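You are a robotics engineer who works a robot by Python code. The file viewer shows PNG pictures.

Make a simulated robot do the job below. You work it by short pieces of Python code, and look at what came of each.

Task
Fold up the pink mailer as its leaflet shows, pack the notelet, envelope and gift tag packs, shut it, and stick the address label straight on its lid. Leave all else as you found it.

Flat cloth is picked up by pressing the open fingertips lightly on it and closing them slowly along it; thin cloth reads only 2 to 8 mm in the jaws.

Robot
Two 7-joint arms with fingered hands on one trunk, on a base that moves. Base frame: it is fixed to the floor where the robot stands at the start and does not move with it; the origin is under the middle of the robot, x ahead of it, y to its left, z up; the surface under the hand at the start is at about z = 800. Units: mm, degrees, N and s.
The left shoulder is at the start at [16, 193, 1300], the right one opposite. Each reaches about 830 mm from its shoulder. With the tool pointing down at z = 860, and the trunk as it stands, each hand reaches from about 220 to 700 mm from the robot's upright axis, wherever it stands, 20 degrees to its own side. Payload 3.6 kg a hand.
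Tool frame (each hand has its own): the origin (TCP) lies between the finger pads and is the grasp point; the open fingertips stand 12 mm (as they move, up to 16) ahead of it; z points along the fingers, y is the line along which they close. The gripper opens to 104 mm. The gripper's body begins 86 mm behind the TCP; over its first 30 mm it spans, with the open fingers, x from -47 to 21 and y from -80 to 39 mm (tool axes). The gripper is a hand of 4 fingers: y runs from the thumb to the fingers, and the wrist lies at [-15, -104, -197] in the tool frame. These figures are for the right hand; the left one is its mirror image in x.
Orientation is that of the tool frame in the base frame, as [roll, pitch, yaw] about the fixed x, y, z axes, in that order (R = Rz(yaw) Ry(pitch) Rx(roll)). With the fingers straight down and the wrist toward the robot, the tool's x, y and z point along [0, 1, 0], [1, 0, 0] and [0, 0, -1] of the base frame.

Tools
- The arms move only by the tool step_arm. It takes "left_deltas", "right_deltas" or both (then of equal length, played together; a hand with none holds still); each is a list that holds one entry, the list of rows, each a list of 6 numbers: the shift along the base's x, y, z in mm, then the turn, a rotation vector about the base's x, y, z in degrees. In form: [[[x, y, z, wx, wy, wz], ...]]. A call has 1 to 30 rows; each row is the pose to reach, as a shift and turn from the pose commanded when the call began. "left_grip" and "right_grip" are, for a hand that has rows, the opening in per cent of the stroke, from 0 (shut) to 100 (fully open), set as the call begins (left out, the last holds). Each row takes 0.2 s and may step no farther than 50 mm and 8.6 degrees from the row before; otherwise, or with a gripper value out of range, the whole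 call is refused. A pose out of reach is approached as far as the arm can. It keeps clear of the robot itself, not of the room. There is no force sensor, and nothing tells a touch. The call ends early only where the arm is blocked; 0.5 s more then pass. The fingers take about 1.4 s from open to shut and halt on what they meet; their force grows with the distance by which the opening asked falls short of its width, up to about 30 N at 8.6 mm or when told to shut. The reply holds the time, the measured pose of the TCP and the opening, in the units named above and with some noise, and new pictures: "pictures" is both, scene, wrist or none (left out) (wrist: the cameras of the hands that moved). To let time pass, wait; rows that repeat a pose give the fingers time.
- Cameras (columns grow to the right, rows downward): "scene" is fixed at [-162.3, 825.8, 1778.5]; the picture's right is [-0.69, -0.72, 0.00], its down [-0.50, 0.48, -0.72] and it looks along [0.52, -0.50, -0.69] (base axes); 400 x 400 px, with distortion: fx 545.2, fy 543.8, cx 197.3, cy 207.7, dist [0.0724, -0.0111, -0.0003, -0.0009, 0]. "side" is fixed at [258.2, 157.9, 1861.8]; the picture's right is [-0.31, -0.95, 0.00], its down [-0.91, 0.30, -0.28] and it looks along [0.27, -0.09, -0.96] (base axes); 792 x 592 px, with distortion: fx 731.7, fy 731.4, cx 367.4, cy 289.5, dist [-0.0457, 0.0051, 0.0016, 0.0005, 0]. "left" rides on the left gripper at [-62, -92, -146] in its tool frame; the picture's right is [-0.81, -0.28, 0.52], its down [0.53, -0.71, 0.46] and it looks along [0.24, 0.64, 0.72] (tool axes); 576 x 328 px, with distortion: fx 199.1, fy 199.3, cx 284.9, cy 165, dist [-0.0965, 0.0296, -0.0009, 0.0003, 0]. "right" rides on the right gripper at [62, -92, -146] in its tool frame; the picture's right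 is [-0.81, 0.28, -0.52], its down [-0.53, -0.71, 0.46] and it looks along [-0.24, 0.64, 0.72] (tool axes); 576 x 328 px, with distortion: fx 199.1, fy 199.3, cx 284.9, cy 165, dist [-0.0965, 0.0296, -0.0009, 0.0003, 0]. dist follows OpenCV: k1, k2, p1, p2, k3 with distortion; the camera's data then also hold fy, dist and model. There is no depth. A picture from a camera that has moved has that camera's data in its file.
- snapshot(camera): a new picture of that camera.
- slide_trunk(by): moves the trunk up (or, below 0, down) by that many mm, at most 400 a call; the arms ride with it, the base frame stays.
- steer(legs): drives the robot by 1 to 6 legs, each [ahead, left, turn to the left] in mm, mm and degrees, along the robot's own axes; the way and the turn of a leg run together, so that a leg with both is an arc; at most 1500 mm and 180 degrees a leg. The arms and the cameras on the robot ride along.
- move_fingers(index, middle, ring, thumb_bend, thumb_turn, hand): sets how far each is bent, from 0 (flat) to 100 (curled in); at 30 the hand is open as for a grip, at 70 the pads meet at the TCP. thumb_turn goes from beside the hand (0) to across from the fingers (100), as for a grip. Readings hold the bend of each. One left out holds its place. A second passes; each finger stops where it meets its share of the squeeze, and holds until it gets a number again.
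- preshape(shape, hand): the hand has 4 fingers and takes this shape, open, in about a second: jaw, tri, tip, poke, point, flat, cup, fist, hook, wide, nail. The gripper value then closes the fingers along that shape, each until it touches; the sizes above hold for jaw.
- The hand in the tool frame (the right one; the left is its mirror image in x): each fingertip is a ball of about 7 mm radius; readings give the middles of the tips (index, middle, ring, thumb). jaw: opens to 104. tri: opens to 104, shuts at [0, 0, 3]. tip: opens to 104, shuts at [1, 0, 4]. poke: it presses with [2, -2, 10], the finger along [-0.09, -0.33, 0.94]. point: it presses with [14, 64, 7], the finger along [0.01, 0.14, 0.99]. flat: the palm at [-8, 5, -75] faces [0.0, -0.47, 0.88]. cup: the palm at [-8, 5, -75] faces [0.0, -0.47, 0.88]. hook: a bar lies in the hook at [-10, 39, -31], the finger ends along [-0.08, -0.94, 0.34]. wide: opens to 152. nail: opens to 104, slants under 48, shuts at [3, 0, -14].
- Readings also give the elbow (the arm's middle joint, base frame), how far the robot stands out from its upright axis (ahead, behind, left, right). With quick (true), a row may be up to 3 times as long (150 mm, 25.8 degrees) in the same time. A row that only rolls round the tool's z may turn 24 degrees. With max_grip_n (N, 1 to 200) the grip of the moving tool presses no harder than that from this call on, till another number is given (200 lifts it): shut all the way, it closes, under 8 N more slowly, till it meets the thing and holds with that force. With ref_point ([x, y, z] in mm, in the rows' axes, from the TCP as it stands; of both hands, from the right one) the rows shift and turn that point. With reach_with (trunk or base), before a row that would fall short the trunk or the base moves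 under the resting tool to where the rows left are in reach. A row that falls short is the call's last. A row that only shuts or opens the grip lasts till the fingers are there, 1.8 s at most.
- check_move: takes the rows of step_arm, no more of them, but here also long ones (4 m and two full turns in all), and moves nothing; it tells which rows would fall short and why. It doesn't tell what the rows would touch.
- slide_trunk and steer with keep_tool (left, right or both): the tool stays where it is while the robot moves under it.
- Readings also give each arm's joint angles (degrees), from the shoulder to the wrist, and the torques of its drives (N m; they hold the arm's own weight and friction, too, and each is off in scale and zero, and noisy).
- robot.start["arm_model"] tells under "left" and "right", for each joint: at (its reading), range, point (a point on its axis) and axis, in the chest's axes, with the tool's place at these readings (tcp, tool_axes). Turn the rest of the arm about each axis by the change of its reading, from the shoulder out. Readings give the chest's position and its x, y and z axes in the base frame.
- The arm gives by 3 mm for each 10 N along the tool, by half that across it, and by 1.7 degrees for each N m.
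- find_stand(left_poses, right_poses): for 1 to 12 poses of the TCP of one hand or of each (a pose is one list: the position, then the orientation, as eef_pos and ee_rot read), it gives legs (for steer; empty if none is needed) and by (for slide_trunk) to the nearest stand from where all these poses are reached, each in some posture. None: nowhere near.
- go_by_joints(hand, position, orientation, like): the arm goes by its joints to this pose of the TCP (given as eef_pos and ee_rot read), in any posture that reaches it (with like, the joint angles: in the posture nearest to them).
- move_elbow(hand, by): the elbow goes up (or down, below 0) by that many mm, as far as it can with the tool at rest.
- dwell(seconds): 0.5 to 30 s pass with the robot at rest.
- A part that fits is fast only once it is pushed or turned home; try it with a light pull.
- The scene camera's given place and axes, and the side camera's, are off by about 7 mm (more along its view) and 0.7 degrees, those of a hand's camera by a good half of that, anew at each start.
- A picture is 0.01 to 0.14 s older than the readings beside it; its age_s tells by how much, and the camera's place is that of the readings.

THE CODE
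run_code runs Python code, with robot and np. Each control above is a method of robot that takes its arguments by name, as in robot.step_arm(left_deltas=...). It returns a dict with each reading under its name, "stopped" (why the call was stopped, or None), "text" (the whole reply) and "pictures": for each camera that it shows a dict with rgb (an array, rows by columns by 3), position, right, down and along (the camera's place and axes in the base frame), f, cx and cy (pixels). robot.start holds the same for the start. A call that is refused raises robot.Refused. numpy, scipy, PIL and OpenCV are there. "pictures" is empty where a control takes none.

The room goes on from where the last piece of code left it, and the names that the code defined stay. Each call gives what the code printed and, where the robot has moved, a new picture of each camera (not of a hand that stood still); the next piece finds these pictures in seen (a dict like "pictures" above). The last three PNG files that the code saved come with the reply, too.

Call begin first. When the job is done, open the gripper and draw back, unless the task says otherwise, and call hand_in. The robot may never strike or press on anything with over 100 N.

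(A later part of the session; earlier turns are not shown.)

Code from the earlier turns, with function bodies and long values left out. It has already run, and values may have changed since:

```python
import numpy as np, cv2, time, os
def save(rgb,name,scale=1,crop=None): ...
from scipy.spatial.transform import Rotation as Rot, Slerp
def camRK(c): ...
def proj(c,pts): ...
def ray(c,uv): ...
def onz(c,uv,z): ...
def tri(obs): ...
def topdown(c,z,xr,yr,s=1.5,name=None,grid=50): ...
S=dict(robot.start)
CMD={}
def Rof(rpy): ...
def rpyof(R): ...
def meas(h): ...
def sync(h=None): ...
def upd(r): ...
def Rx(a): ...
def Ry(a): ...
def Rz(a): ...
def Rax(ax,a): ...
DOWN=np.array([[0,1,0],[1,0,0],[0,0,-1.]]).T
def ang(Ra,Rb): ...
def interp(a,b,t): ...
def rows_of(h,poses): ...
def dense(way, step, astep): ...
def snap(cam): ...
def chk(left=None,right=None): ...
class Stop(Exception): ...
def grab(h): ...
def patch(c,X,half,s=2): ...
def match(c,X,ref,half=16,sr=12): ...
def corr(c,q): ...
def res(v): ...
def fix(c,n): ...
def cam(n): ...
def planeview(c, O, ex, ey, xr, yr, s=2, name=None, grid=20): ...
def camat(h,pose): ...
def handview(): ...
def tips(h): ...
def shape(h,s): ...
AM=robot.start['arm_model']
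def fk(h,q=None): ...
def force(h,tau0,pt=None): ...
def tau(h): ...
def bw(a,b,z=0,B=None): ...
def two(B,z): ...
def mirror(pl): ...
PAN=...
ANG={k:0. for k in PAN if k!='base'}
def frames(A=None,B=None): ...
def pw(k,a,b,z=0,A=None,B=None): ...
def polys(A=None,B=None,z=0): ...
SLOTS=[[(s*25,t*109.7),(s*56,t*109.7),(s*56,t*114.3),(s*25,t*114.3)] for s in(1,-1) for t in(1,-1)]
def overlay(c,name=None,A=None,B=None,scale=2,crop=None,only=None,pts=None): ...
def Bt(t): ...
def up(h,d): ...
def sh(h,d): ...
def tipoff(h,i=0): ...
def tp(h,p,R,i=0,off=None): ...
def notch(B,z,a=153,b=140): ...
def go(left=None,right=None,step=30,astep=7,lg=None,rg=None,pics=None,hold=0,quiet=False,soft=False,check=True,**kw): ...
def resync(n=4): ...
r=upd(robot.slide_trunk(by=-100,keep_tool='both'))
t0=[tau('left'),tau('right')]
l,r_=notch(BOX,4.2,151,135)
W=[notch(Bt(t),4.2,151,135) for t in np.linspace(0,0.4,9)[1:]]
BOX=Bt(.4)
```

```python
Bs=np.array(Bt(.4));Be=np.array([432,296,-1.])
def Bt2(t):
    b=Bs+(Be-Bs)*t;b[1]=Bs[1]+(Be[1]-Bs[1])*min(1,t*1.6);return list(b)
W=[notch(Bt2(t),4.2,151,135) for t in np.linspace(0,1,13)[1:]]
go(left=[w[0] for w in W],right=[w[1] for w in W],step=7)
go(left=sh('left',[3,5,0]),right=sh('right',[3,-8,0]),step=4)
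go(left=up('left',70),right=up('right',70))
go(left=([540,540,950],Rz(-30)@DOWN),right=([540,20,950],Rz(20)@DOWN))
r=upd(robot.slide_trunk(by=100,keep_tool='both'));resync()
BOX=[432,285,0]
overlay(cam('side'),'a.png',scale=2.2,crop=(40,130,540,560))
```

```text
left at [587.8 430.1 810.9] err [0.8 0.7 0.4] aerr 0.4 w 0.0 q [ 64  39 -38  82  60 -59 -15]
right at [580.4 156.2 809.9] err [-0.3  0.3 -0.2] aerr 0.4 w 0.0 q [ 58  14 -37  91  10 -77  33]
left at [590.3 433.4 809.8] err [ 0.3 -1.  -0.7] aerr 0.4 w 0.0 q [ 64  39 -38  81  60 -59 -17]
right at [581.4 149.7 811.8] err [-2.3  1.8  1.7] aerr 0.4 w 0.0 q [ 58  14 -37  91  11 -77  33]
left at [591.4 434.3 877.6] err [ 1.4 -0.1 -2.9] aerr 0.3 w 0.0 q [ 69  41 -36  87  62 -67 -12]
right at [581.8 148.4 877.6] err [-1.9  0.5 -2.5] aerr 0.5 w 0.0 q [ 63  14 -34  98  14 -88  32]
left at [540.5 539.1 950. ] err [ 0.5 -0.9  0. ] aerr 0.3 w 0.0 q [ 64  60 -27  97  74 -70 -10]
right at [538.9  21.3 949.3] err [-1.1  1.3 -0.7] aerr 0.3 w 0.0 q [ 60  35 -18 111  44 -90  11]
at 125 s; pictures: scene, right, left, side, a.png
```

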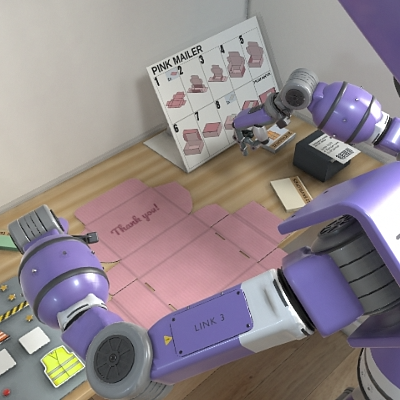

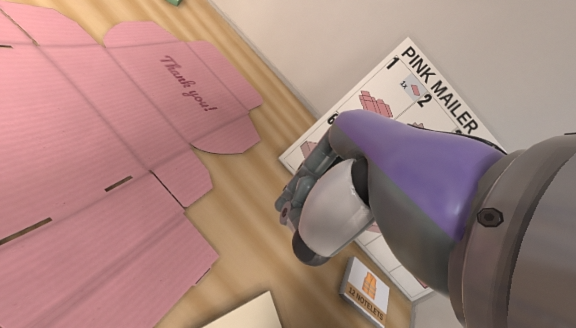

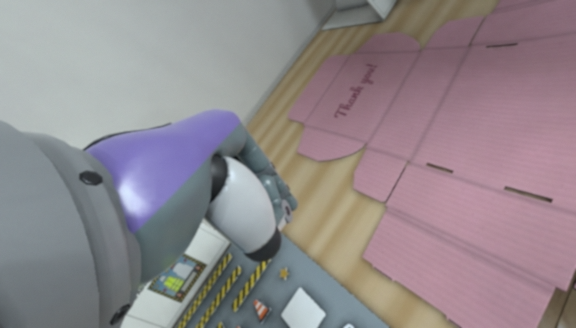

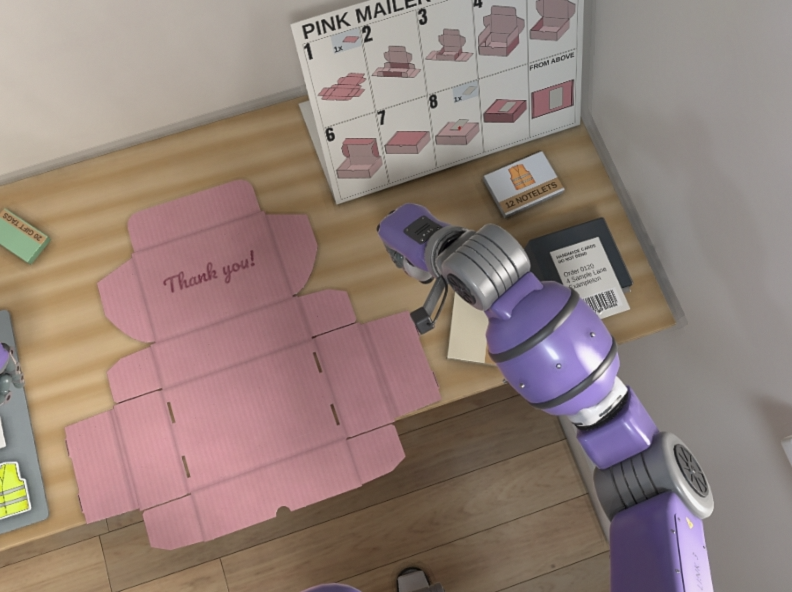

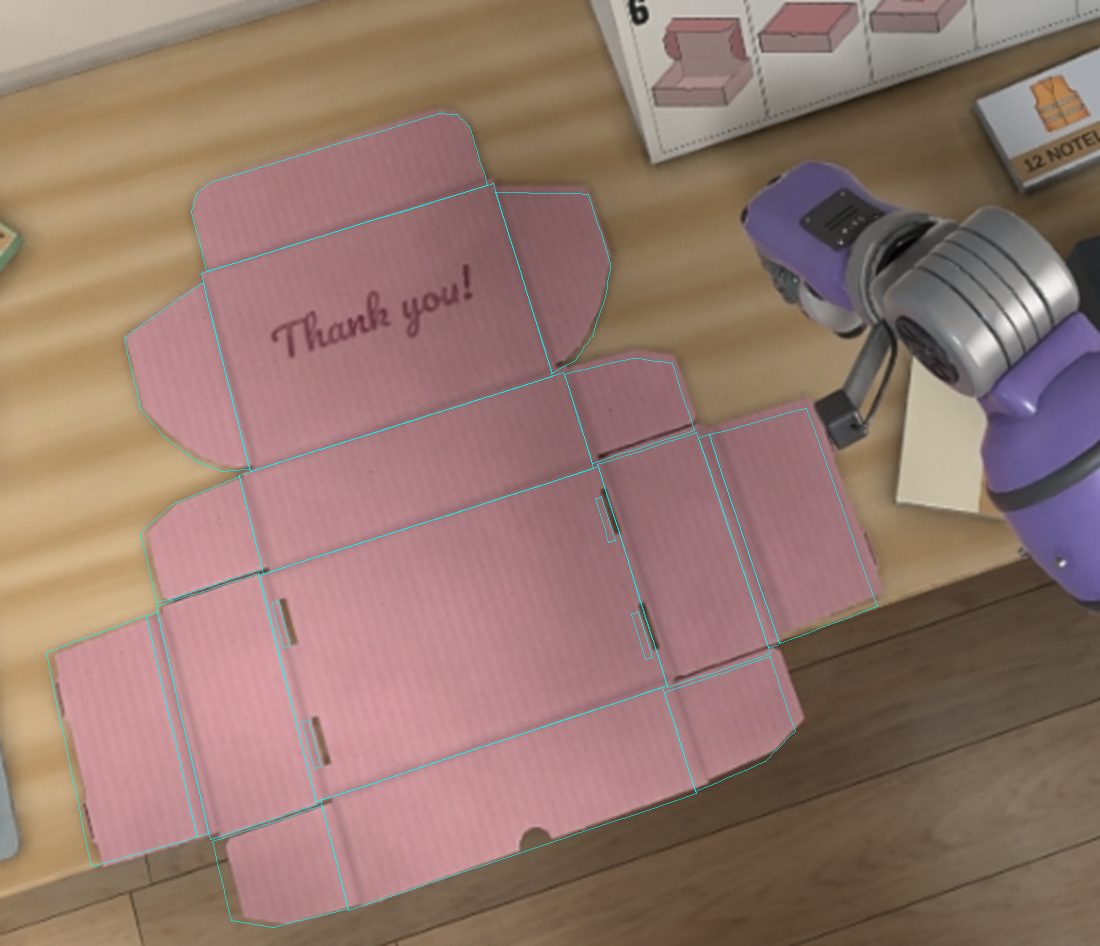

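```python
from scipy.optimize import minimize
from scipy.ndimage import map_coordinates
from matplotlib.path import Path as MPath
```

```text
Traceback (most recent call last):
  File "code22", line 4, in <module>
    from matplotlib.path import Path as MPath
ModuleNotFoundError: No module named 'matplotlib'
at 125 s; pictures: none, as the robot has not moved
```

```python
from scipy.optimize import minimize
from scipy.ndimage import map_coordinates
def inpoly(pl,q):
    pl=np.array(pl,float);x,y=q[:,0],q[:,1];ins=np.zeros(len(q),bool)
    for i in range(len(pl)):
        (x1,y1),(x2,y2)=pl[i],pl[i-1]
        if y1!=y2: ins^=((y1>y)!=(y2>y))&(x<(x2-x1)*(y-y1)/(y2-y1)+x1)
    return ins
def prep(c,sig=0.9):
    key='g%.1f'%sig
    if key not in c:
        L=np.log(np.maximum(c['rgb'].astype(np.float32),8))
        ch=[L.mean(2),2*(L[...,0]-L[...,1]),2*(L[...,2]-L[...,1])]
        ch=[cv2.GaussianBlur(x,(0,0),sig) for x in ch]
        c[key]=[(cv2.Sobel(x,cv2.CV_32F,1,0)/8*sig,cv2.Sobel(x,cv2.CV_32F,0,1)/8*sig) for x in ch]
    return c[key]
EDG={}
for k,(par,hp,ax,pl) in PAN.items():
    pts=[];tg=[]
    for i in range(len(pl)):
        a,b=np.array(pl[i],float),np.array(pl[(i+1)%len(pl)],float);L=np.linalg.norm(b-a);n=max(1,int(L/5))
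        for j in range(n): pts.append([*(a+(b-a)*(j+.5)/n),-1]);tg.append([*((b-a)/L),0])
    if k=='base':
        for s in SLOTS:
            for i in range(4):
                a,b=np.array(s[i],float),np.array(s[(i+1)%4],float);L=np.linalg.norm(b-a);n=max(1,int(L/3))
                for j in range(n): pts.append([*(a+(b-a)*(j+.5)/n),-1]);tg.append([*((b-a)/L),0])
    EDG[k]=(np.array(pts),np.array(tg))
def visible(X,cpos,T):
    vis=np.ones(len(X),bool)
    for k,(R,t) in T.items():
        q=(X-t)@R;q[:,2]+=1.3;o=(cpos-t)@R;o[2]+=1.3
        cr=(q[:,2]*o[2]<0)&(abs(q[:,2])>2.0)
        if cr.any():
            s=q[cr,2]/(q[cr,2]-o[2]);h=q[cr]+(o-q[cr])*s[:,None]
            idx=np.where(cr)[0];vis[idx[inpoly(PAN[k][3],h[:,:2])]]=False
    return vis
def score(cs,A,B,use,sig=0.9,sat=0.03):
    T=frames(A,B);X=np.vstack([EDG[k][0]@T[k][0].T+T[k][1] for k in use]);G=np.vstack([EDG[k][1]@T[k][0].T for k in use]);tot=0
    for c in cs:
        vis=visible(X,c['position'],T);u=proj(c,X[vis]);d=proj(c,X[vis]+G[vis])-u
        H,W=c['rgb'].shape[:2];ok=np.isfinite(u).all(1)&np.isfinite(d).all(1);u=u[ok];d=d[ok]
        ok=(u[:,0]>1)&(u[:,0]<W-2)&(u[:,1]>1)&(u[:,1]<H-2);u=u[ok];d=d[ok]
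        if not len(u): continue
        d/=np.linalg.norm(d,axis=1,keepdims=True)+1e-9;gn=0;gt=0
        for gx,gy in prep(c,sig):
            a=map_coordinates(gx,[u[:,1],u[:,0]],order=1);b=map_coordinates(gy,[u[:,1],u[:,0]],order=1)
            gn=gn+(a*d[:,1]-b*d[:,0])**2;gt=gt+(a*d[:,0]+b*d[:,1])**2
        g=np.sqrt(gn)-np.sqrt(gt);tot+=(g/(abs(g)+sat)).sum()
    return tot
def fitbox(cs,use=None,free=(),pose=True,sigs=(3,1.5,0.9),apply=True,tilt=False):
    global BOX
    use=use or list(PAN);B=list(BOX)+([0,0,0] if tilt and len(BOX)==3 else []);nb=(6 if tilt else 3) if pose else 0
    sc=np.array(([1,1,.4,1,.5,.5][:nb])+[1.2]*len(free));v0=np.array(B[:nb]+[ANG[k] for k in free],float)
    def un(x):
        v=v0+x*sc;return dict(zip(free,v[nb:])),list(v[:nb])+B[nb:]
    x=np.zeros(len(v0))
    for s in sigs:
        sim=np.vstack([x,x+np.eye(len(x))*s*1.5])
        o=minimize(lambda x:-score(cs,*un(x),use,s),x,method='Nelder-Mead',options=dict(initial_simplex=sim,xatol=.1,fatol=.02,maxfev=150*len(x)));x=o.x
    A,B=un(x)
    print('fit',np.round(B,1),{k:round(float(v),1) for k,v in A.items()},'score %.0f'%-o.fun)
    if apply: BOX=[float(b) for b in B];ANG.update(A)
def desc(k): 
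    o=[k]
    for j in PAN:
        if PAN[j][0]==k: o+=desc(j)
    return o
def scan(cs,k,lo,hi,use=None,apply=True,st=1):
    th=np.arange(lo,hi+.1,st);s=np.array([score(cs,{k:t},BOX,use or desc(k),1.2) for t in th])
    pk=[i for i in range(len(s)) if s[i]>=s[max(0,i-3):i+4].max()];pk.sort(key=lambda i:-s[i])
    print('scan',k,[(float(th[i]),round(float(s[i]),1)) for i in pk[:4]])
    if apply: ANG[k]=float(th[pk[0]])
t=time.time();fitbox([cam('side'),cam('right')]);print(time.time()-t)
r=upd(robot.steer(legs=[[-130,60,0]]));resync();print(S['robot x, y, heading'],S['left_eef_pos'],S['right_eef_pos'])
```

```text
fit [436.4 280.8   1. ] {} score 1133
8.012922763824463
[-132.5, 275.7, -0.0] [408.1, 599.2, 949.0] [407.0, 79.4, 948.6]
at 129 s; pictures: scene, right, left, side
```

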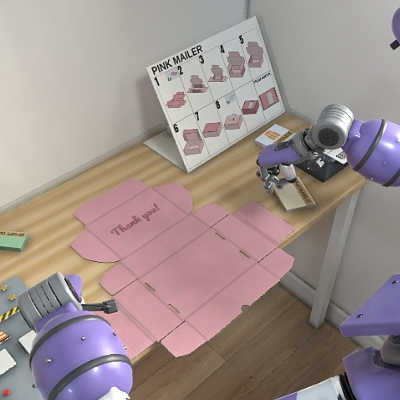

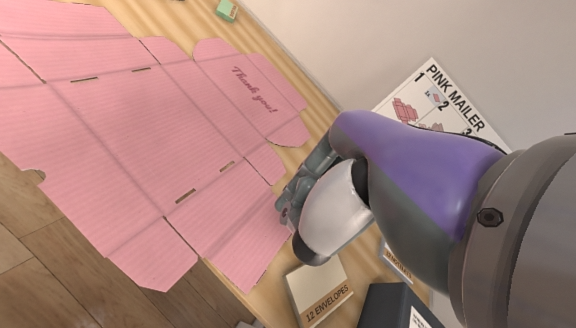

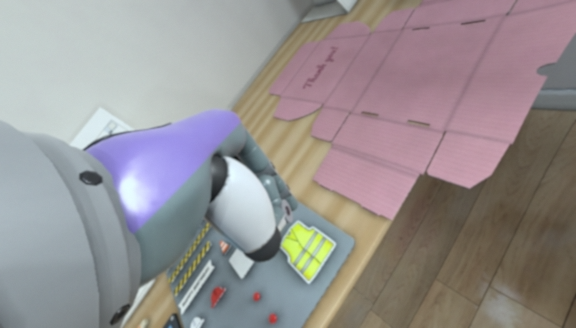

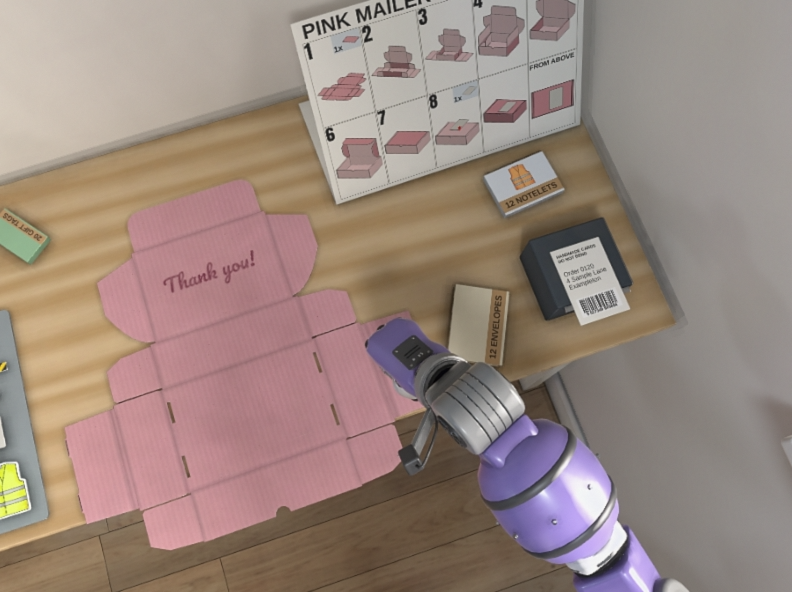

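```python
def press(h,p,R,F=7,zs=None,i=0,z0=6,stepz=1.0,maxd=7):
    # p: point on the surface; lower the tip until about F newtons
    off=tipoff(h,i);p=np.array(p,float)
    go(**{h:tp(h,p+[0,0,7+z0],R,off=off)},quiet=True,hold=1,step=15);t0=tau(h)
    d=-1.0
    while d<maxd:
        go(**{h:tp(h,p+[0,0,7-d],R,off=off)},quiet=True,hold=1,check=False);f=force(h,t0)
        if f[2]>=F-1: break
        d+=max(0.7,min(2.0,(F-f[2])/4.))
    print('press',h,'d %.1f'%d,f.round(1),tips(h)[i].round(1));return t0
cs=[cam('side'),cam('scene')];fitbox(cs,sigs=(1.5,.9))
overlay(cs[0],'a.png',scale=2.2,crop=(40,130,540,560))
RL=Rz(-70)@DOWN
go(left=tp('left',bw(20,60,60),RL))
tl=press('left',bw(20,60),RL,8)
go(right=([300,100,900],Rz(30)@DOWN))
shape('right','flat');print(S['right_fingertips'],S['right_bend'])
RF=Rz(30)@DOWN
go(right=tp('right',bw(-190,-20,20),RF,1))
print(S['right_elbow'])
```

```text
fit [437.  280.9   1. ] {} score 1314
left at [456.3 341.7 868.2] err [-1.7  0.1  1.4] aerr 0.1 w 0.0 q [ 70   6 -44  24  77 -61 -73]
Traceback (most recent call last):
  File "code24", line 16, in <module>
    tl=press('left',bw(20,60),RL,8)
  File "code24", line 5, in press
    go(**{h:tp(h,p+[0,0,7+z0],R,off=off)},quiet=True,hold=1,step=15);t0=tau(h)
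    ~~^^^^^^^^^^^^^^^^^^^^^^^^^^^^^^^^^^^^^^^^^^^^^^^^^^^^^^^^^^^^^^
  File "code18", line 18, in go
    if 'every row is in reach' not in t: raise Stop(t.split('fingertips at')[0])
                                         ^^^^^^^^^^^^^^^^^^^^^^^^^^^^^^^^^^^^^^^
Stop: left hand would fall short: row 2, 3, 4, 5 (row 2: the arm is stretched; short by 12.0 mm and 0.0 degrees; the last pose is in reach with the trunk moved by -100.0 mm; with reach_with the robot looks for a place from which the rows are in reach)
left
at 131 s; pictures: scene, left, side, a.png
```

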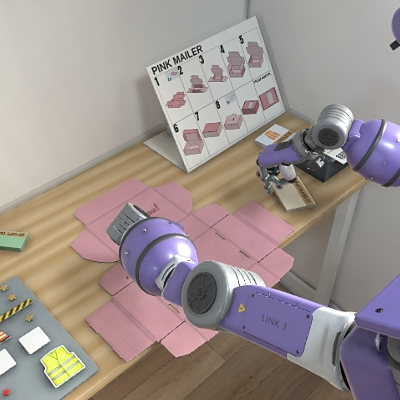

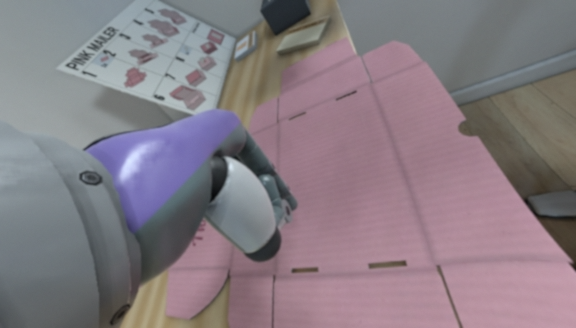

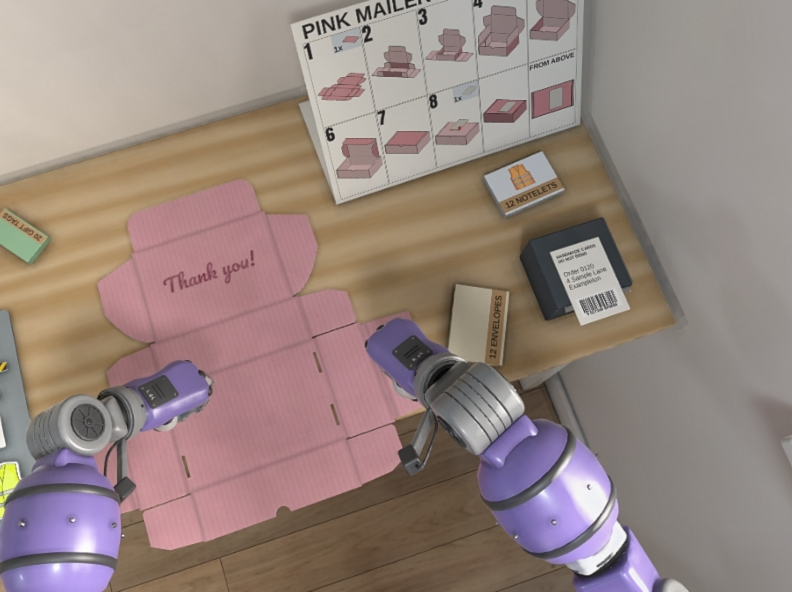

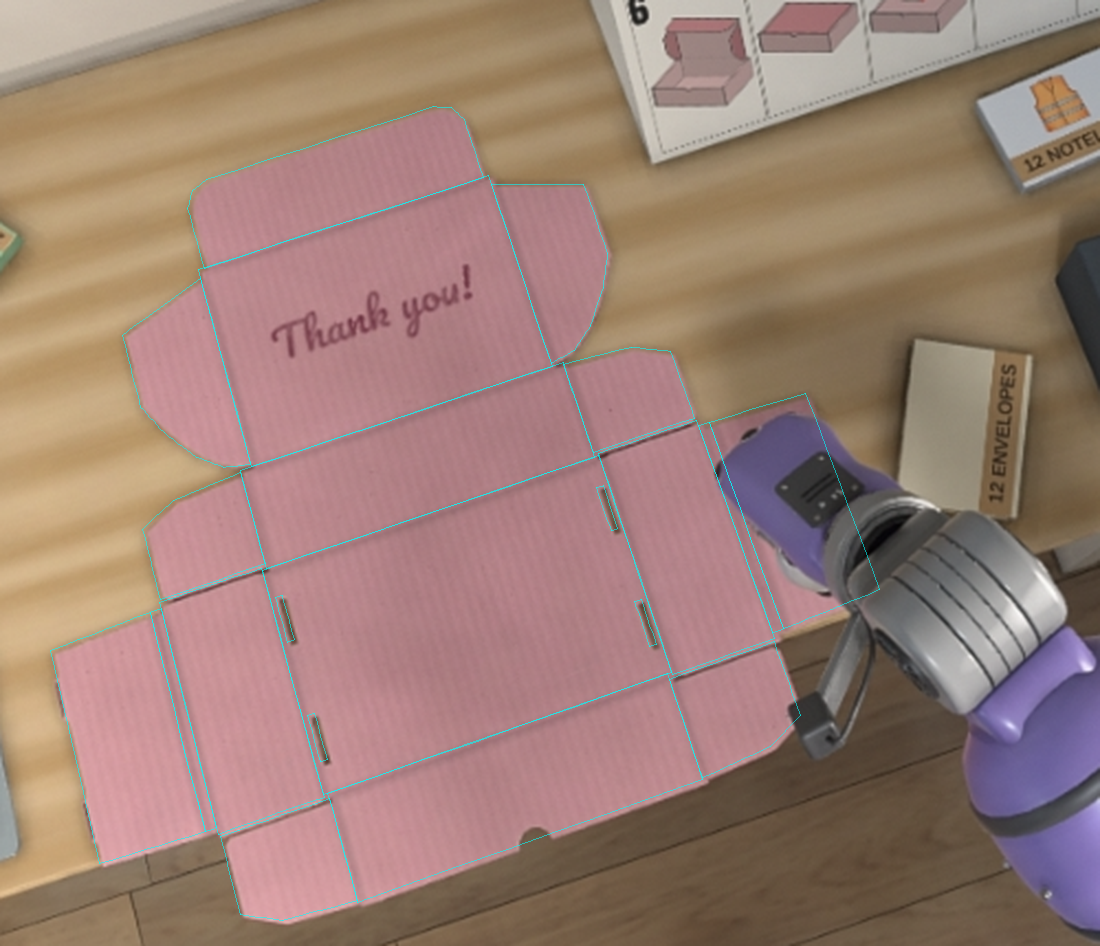

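```python
def trunk(by,keep='both'):
    r=upd(robot.slide_trunk(by=by,keep_tool=keep) if keep else robot.slide_trunk(by=by));print('trunk',S['trunk travel left (down, up)'],S['chest position'],r['stopped']);resync(2)
go(right=up('right',-40))
trunk(-90)
tl=press('left',bw(20,60),RL,8)
RF=Rz(30)@DOWN
go(right=([300,100,880],RF))
shape('right','flat');print(S['right_fingertips'],S['right_bend'])
go(right=tp('right',bw(-180,-20,20),RF,1))
print(S['right_elbow'])
```

```text
right at [406.9  81.5 908.4] err [-0.   2.  -0.2] aerr 0.1 w 0.0 q [ 40  30 -26  88  37 -65   2]
trunk [-430.0, 106.0] [-87.7, 275.4, 1207.0] None
press left d 4.8 [-0.4 -0.4  7.9] [455.7 342.2 810.2]
right at [297.4 101.9 881.5] err [-2.6  1.9  1.5] aerr 0.3 w 0.0 q [ 35  43 -16 129  43 -79  10]
[[10.6, 91.2, -18.9], [-10.9, 103.3, -16.8], [-32.2, 87.5, -15.5], [44.1, 55.3, -46.7]] [3.0, 3.0, 9.0, 34.0, 7.0]
right at [161.6 214.2 806.6] err [-0.9 -1.2  0.1] aerr 0.2 w 0.0 q [ 14  31 -37 142   5 -77  20]
[-100.5, -60.5, 925.1]
at 145 s; pictures: scene, right, left, side
```

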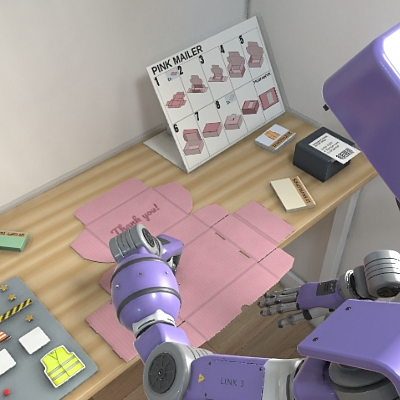

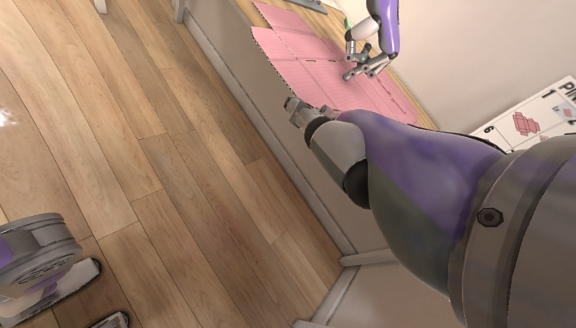

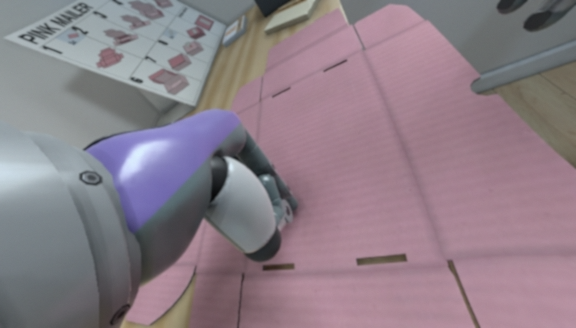

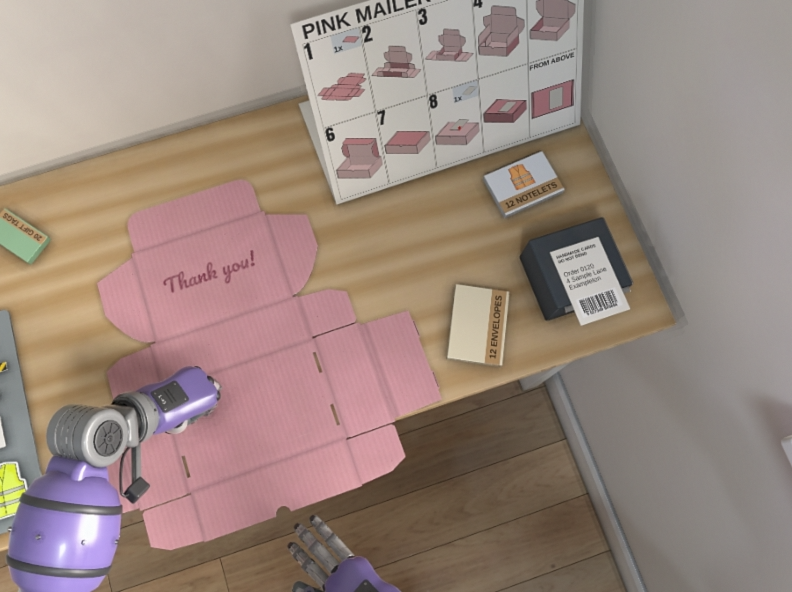

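```python
OFF=tipoff('right',1)
def fpose(th,rho=54,b=-28): return tp('right',pw('F',-76.5-rho,b,-10,{'F':th}),RF,off=OFF)
go(right=[tp('right',bw(-172,-28,-10),RF,off=OFF),tp('right',bw(-165,-28,-28),RF,off=OFF),fpose(-20)],step=15,hold=1)
tr=tau('right')
for th in (0,15,30,45,60):
    go(right=fpose(th),step=6,quiet=True,hold=1);print(th,force('right',tr).round(1),force('left',tl).round(1),S['right_fingertips'][1])
cs=[cam('side'),cam('scene'),cam('left')];scan(cs,'F',0,120)
overlay(cs[2],'a.png',scale=2);overlay(cs[1],'b.png',scale=3.5,crop=(60,160,330,380))
```

```text
right at [213.5 205.7 754.7] err [-1.  -1.1 -0.8] aerr 0.2 w 0.0 q [ 19  30 -35 126  10 -66  17]
0 [-1.4 -0.5 -0.3] [ 3.5 -1.3  8.2] [-10.2, 105.0, -19.0]
15 [-1.2 -1.   1.2] [ 4.1 -1.9 11.2] [-11.1, 106.9, -18.4]
30 [-3.1 -2.   0.9] [ 7.7 -4.6 10.5] [-10.8, 105.3, -20.0]
45 [-2.9 -0.2  2.1] [ 7.1 -4.9  9. ] [-9.6, 105.6, -18.9]
60 [-3.1 -1.2  0.4] [ 6.2 -5.1  9.8] [-11.5, 107.4, -23.3]
scan F [(65.0, 180.3), (69.0, 180.2), (75.0, 177.3), (50.0, 157.4)]
at 154 s; pictures: scene, right, left, side, a.png, b.png
```

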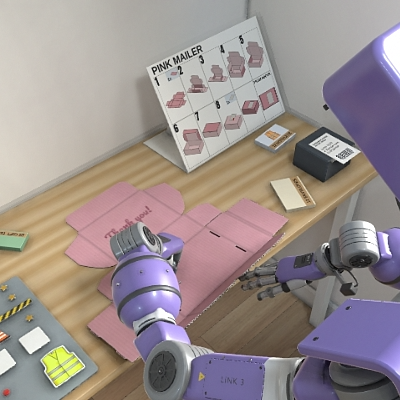

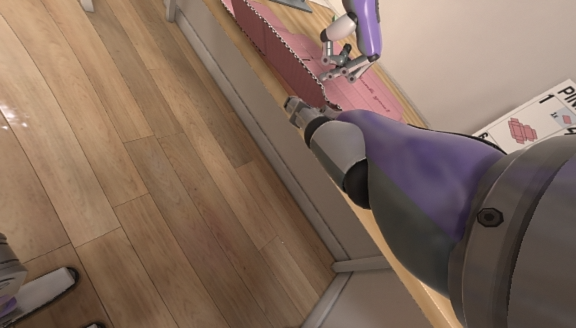

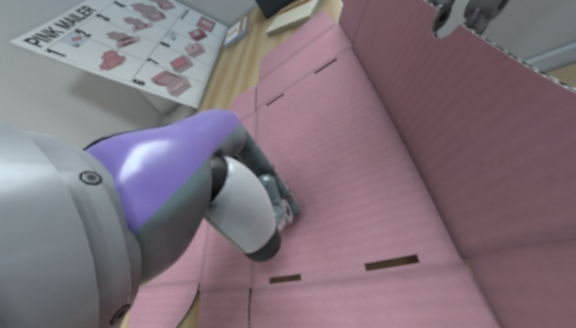

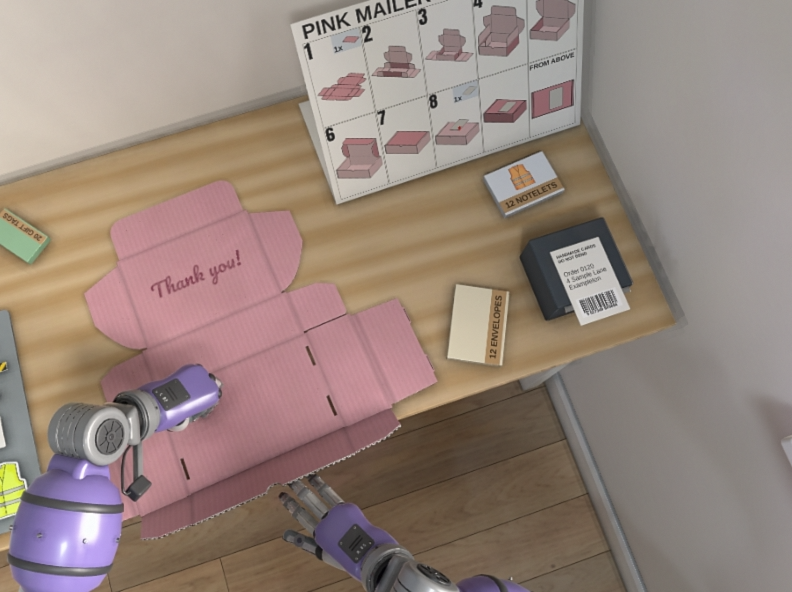

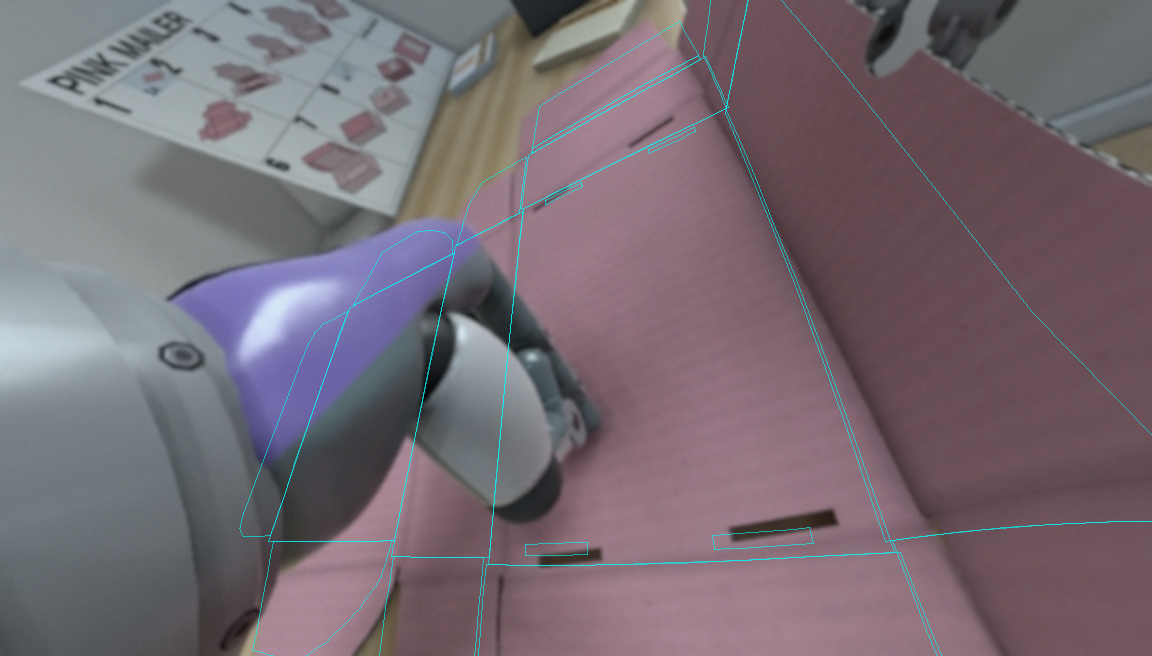

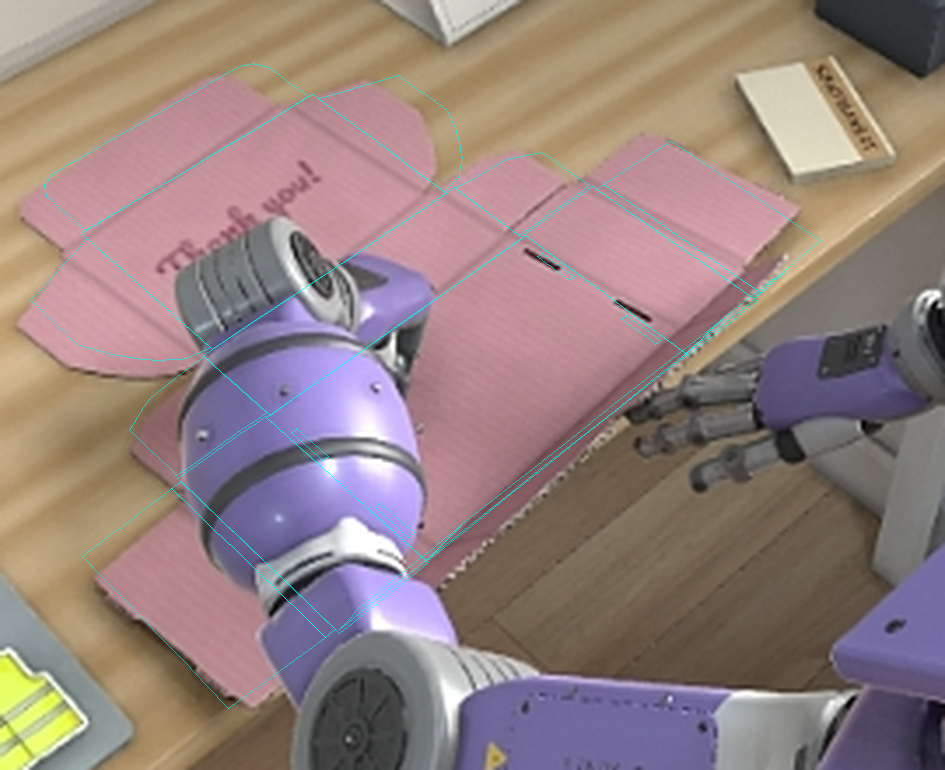

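```python
BOX=[439,276,5];ANG['F']=45
fitbox(cs,use=['base','F','oL','oR','eFR','eFL'],free=['F'],tilt=True)
overlay(cs[2],'a.png',scale=2)
go(right=tp('right',bw(-185,-28,25),RF,off=OFF),step=8)
cs=[cam('side'),cam('scene'),cam('left'),cam('right')]
BOX=BOX[:3];fitbox(cs[:2],use=['base','lid','T','wL','wR','iR','iL']);scan(cs,'F',0,90)
overlay(cs[2],'b.png',scale=2);overlay(cs[3],'c.png',scale=3,crop=(150,0,500,200))
```

```text
fit [438.7 283.3   5.3  10.3   4.7  -0.5] {'F': 47.8} score 721
right at [158.7 194.  808.8] err [ 0.4 -0.5  0.4] aerr 0.2 w 0.0 q [ 11  35 -33 143   8 -74  21]
fit [444.1 281.2   7.3] {} score 644
scan F [(20.0, 441.5), (64.0, 230.5), (83.0, 217.0), (51.0, 184.8)]
at 156 s; pictures: scene, right, left, side, a.png, b.png, c.png
```

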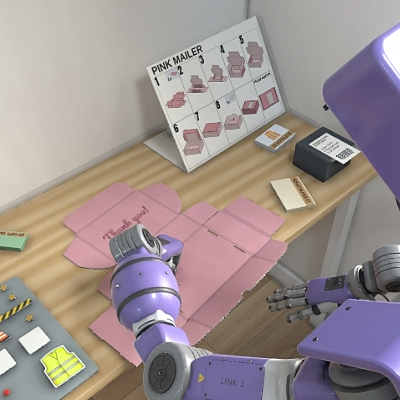

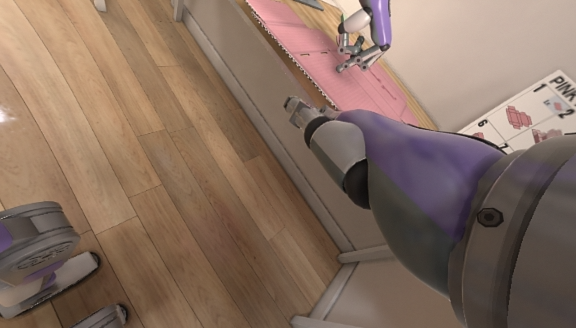

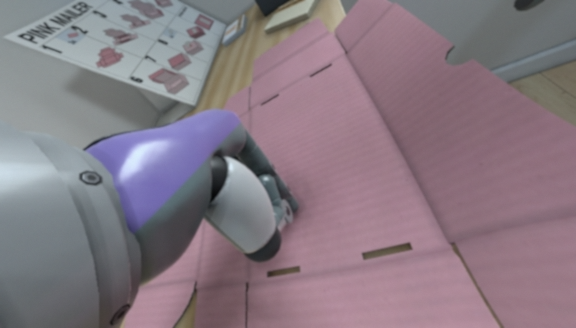

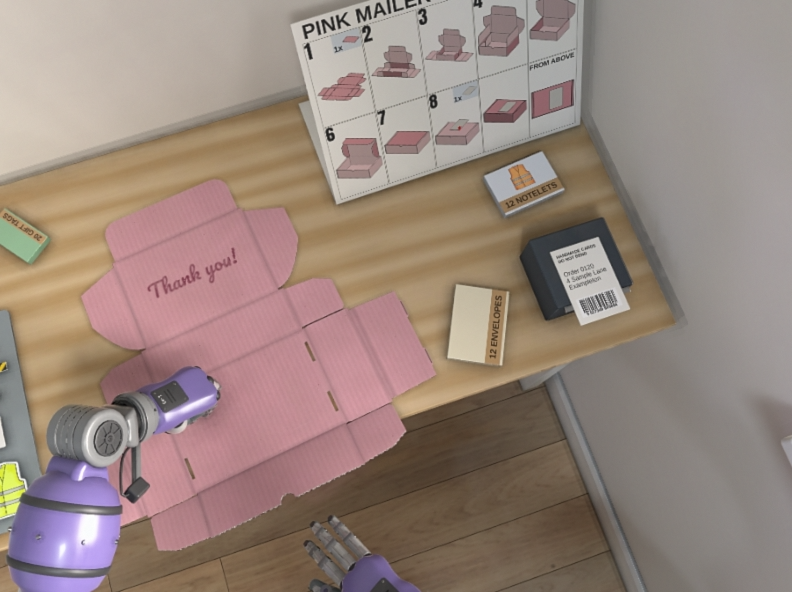

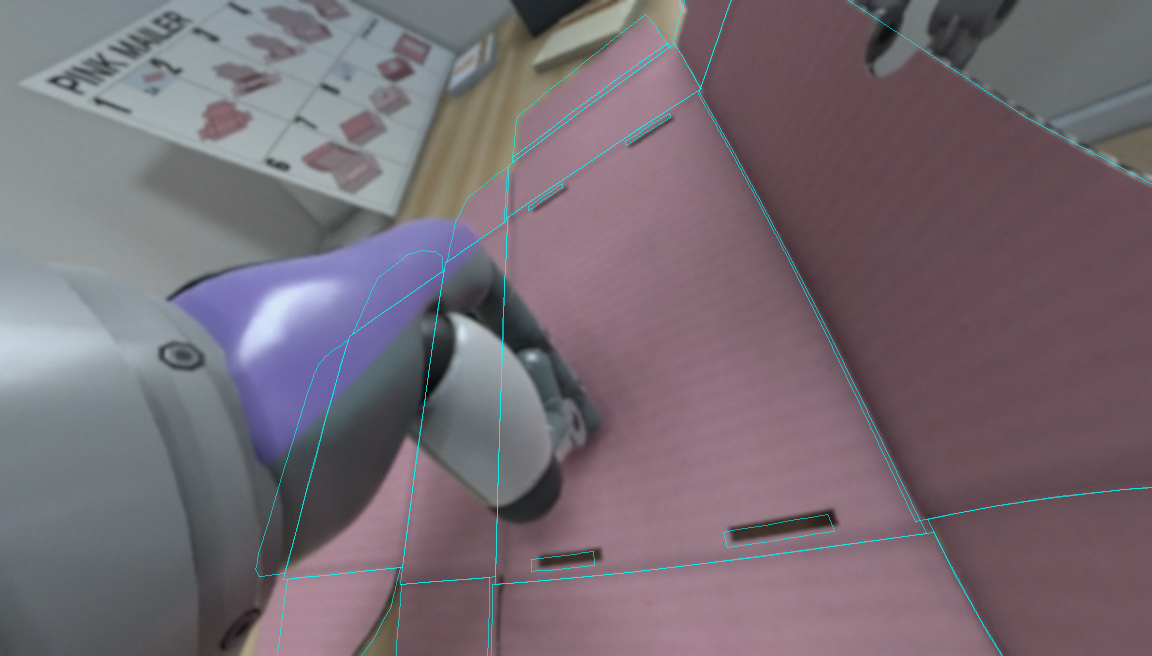

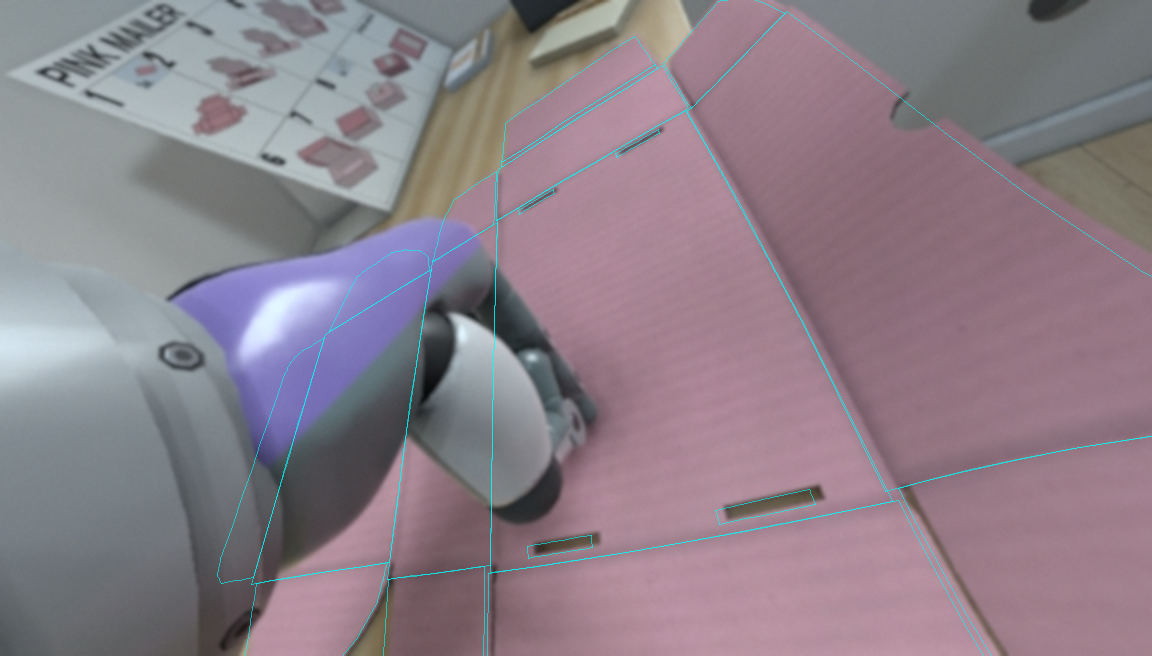

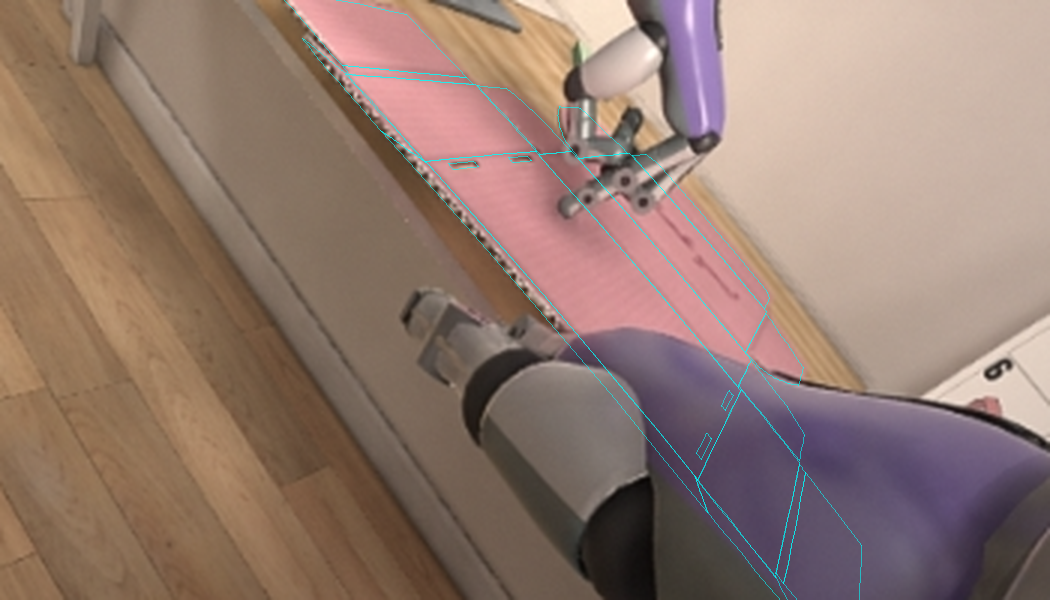

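```python
def ik(h,pose,q0=None,shift=(0,0,0)):
    q=np.array(S[h+'_joint angles'] if q0 is None else q0,float);rg=np.array(AM[h]['range'])
    for it in range(200):
        p,R,ps,axs=fk(h,q);e=np.r_[(np.array(pose[0])-shift-p)/300,Rot.from_matrix(pose[1]@R.T).as_rotvec()]
        if np.linalg.norm(e)<2e-3: break
        J=np.c_[np.cross(axs,(p-ps)/300),axs].T
        dq=J.T@np.linalg.solve(J@J.T+1e-3*np.eye(6),e);dq*=min(1,0.15/np.abs(dq).max())
        q=np.clip(q+np.degrees(dq),rg[:,0]+2,rg[:,1]-2)
    return q,np.linalg.norm(e)*300,ps[3]+shift
FL=np.array([11.2,102,-16.]);FR=np.array([-11.2,102,-16.])
def hand_R(yaw,pitch=0,roll=0): return Rz(yaw)@Ry(-pitch)@Rx(roll)@DOWN
def lidpt(th,bend=18,a=240,b=140,z=-10): return pw('wL',a,b,z,{'B':th,'lid':bend,'wL':0})
for shift in([140,50,0],[180,50,0]):
    print(shift);q=None
    for th,yaw,pit in((3,-60,15),(20,-70,20),(45,-83,25),(70,-88,28),(95,-88,28),(120,-88,28)):
        ps=tp('left',lidpt(th,12),hand_R(yaw,pit),off=FL);q,e,el=ik('left',ps,q,shift);print(' L',th,lidpt(th,12).round(),q.round(),round(e),el.round())
    for p,yaw,pit in((bw(-130,0,20),70,0),(bw(-130,0,-10),70,0),(bw(20,50,7),35,0),(bw(20,50,7),50,0)):
        q,e,el=ik('right',tp('right',p,hand_R(yaw,pit),off=FR),None,shift);print(' R',q.round(),round(e),el.round())
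```

```text
[140, 50, 0]
 L 3 [663. 450. 821.] [ 64.  31. -31.  55.  91. -60. -73.] 0 [259. 666. 997.]
 L 20 [651. 449. 868.] [ 71.  29. -29.  46.  98. -72. -85.] 0 [ 283.  660. 1019.]
 L 45 [609. 444. 925.] [ 75.  30. -29.  43. 103. -87. -92.] 0 [ 297.  663. 1039.]
 L 70 [547. 436. 959.] [ 65.  37. -25.  65. 108. -88. -83.] 0 [ 253.  697. 1017.]
 L 95 [477. 427. 964.] [ 50.  45. -20.  88. 112. -81. -76.] 0 [ 186.  734. 1002.]
 L 120 [412. 418. 938.] [ 34.  50. -15. 101. 113. -74. -77.] 0 [125. 754. 998.]
 R [ 17.  70. -33. 138.  57. -44. -19.] 0 [  77. -154. 1074.]
 R [ 18.  68. -38. 133.  54. -42. -21.] 0 [  77. -147. 1061.]
 R [ 27.  27. -37. 129.  15. -75.  14.] 0 [101.   8. 913.]
 R [ 34.  36. -37. 124.  35. -68.  -0.] 0 [132. -34. 941.]
[180, 50, 0]
 L 3 [663. 450. 821.] [ 55.  37. -30.  70.  91. -57. -67.] 0 [259. 694. 986.]
 L 20 [651. 449. 868.] [ 61.  36. -28.  64.  99. -68. -78.] 0 [ 279.  692. 1000.]
 L 45 [609. 444. 925.] [ 65.  37. -27.  62. 106. -82. -84.] 0 [ 292.  697. 1016.]
 L 70 [547. 436. 959.] [ 57.  43. -24.  78. 112. -83. -80.] 0 [ 253.  723. 1010.]
 L 95 [477. 427. 964.] [ 41.  51. -18.  98. 115. -76. -75.] 0 [ 190.  757. 1011.]
 L 120 [412. 418. 938.] [ 24.  56. -12. 110. 116. -68. -79.] 0 [ 131.  775. 1018.]
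 R [  7.  75. -32. 142.  47. -39. -12.] 10 [ 104. -163. 1099.]
 R [ 10.  72. -37. 138.  45. -37. -15.] 0 [ 101. -156. 1081.]
 R [ 21.  29. -39. 135.  10. -75.  16.] 0 [109.   0. 915.]
 R [ 28.  38. -38. 131.  30. -68.   3.] 0 [143. -45. 943.]
at 156 s; pictures: none, as the robot has not moved
```

```python
def steer(dx,dy,dt=0,keep=None):
    r=upd(robot.steer(legs=[[dx,dy,dt]],keep_tool=keep) if keep else robot.steer(legs=[[dx,dy,dt]]));resync(2);print('base',S['robot x, y, heading'],r['stopped'])
go(left=up('left',70),right=tp('right',[260,170,900],hand_R(55),off=FR))
shape('left','flat')
go(left=tp('left',[470,450,900],hand_R(-60,10),off=FL))
steer(125,50)
print(S['left_fingertips'],S['left_bend'],S['right_fingertips'])
cs=[cam('side'),cam('scene')];fitbox(cs,free=['F'],sigs=(2,1))
```

```text
Traceback (most recent call last):
  File "code29", line 4, in <module>
    go(left=up('left',70),right=tp('right',[260,170,900],hand_R(55),off=FR))
    ~~^^^^^^^^^^^^^^^^^^^^^^^^^^^^^^^^^^^^^^^^^^^^^^^^^^^^^^^^^^^^^^^^^^^^^^
  File "code18", line 18, in go
    if 'every row is in reach' not in t: raise Stop(t.split('fingertips at')[0])
                                         ^^^^^^^^^^^^^^^^^^^^^^^^^^^^^^^^^^^^^^^
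Stop: right hand would fall short: row 1, 2, 3, 4 (row 1: joint 4 at its end (1 is at the shoulder); short by 15.0 mm and 3.0 degrees; another posture of the arm reaches the last pose; with reach_with the robot looks for a place from which the rows are in reach)
left
at 156 s; pictures: scene, side
```

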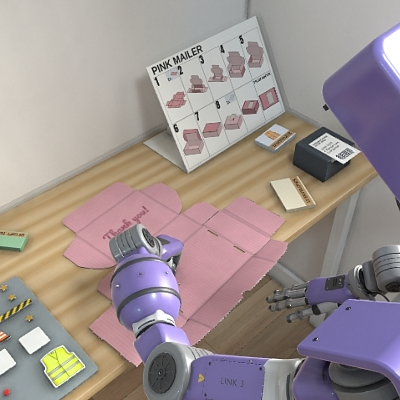

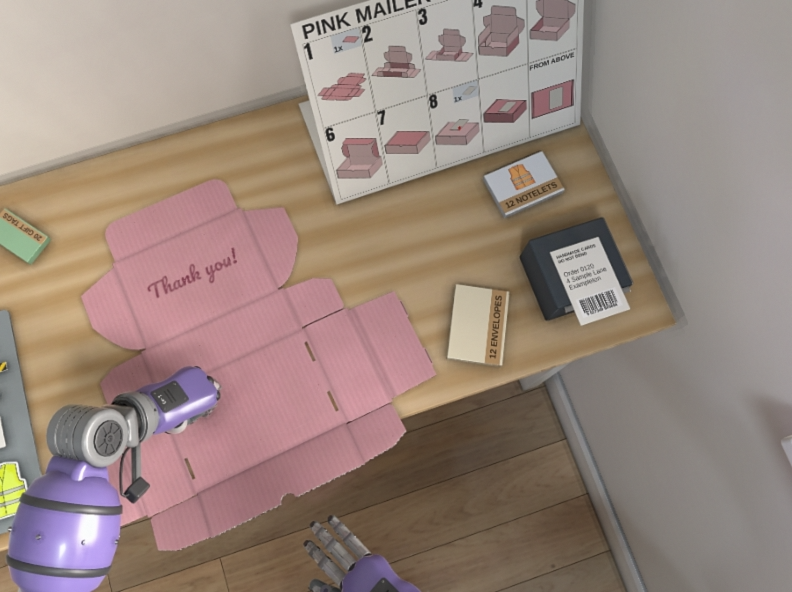

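```python
go(left=up('left',70),right=tp('right',[265,130,835],hand_R(55),off=FR))
go(right=tp('right',[330,120,900],hand_R(65),off=FR))
shape('left','flat')
go(left=tp('left',[470,450,900],hand_R(-60,10),off=FL))
steer(120,50)
print(S['left_fingertips'],S['left_bend'],S['right_fingertips'])
cs=[cam('side'),cam('scene')];fitbox(cs,free=['F'],sigs=(2,1))
```

```text
left at [457.9 341.4 878.6] err [-0.1 -0.2 -0.4] aerr 0.2 w 0.0 q [ 78  22 -44  72  71 -73 -41]
right at [197.6  52.2 819.6] err [ 0.3 -0.7  0.6] aerr 0.2 w 0.0 q [ 13  77 -22 129  67 -37 -16]
right at [278.2  31.8 885.7] err [ 1.5 -0.5  1.7] aerr 0.2 w 0.0 q [ 39  68 -23 116  89 -62 -38]
left at [411.7 528.7 868.1] err [ 0.2 -0.3  1.6] aerr 0.4 w 0.0 q [ 58  48 -27  82  90 -66 -54]
base [-15.0, 322.9, 0.5] None
[[-11.2, 93.3, -20.9], [10.3, 106.3, -19.7], [32.2, 97.5, -24.9], [-40.1, 55.4, -47.3]] [1.0, 0.0, 0.0, 70.0, 0.0] [[11.5, 96.1, -23.6], [-11.8, 105.9, -20.1], [-31.6, 95.3, -20.1], [41.1, 56.8, -46.5]]
fit [444.2 283.    7.1] {'F': 20.2} score 1304
at 164 s; pictures: scene, right, left, side
```

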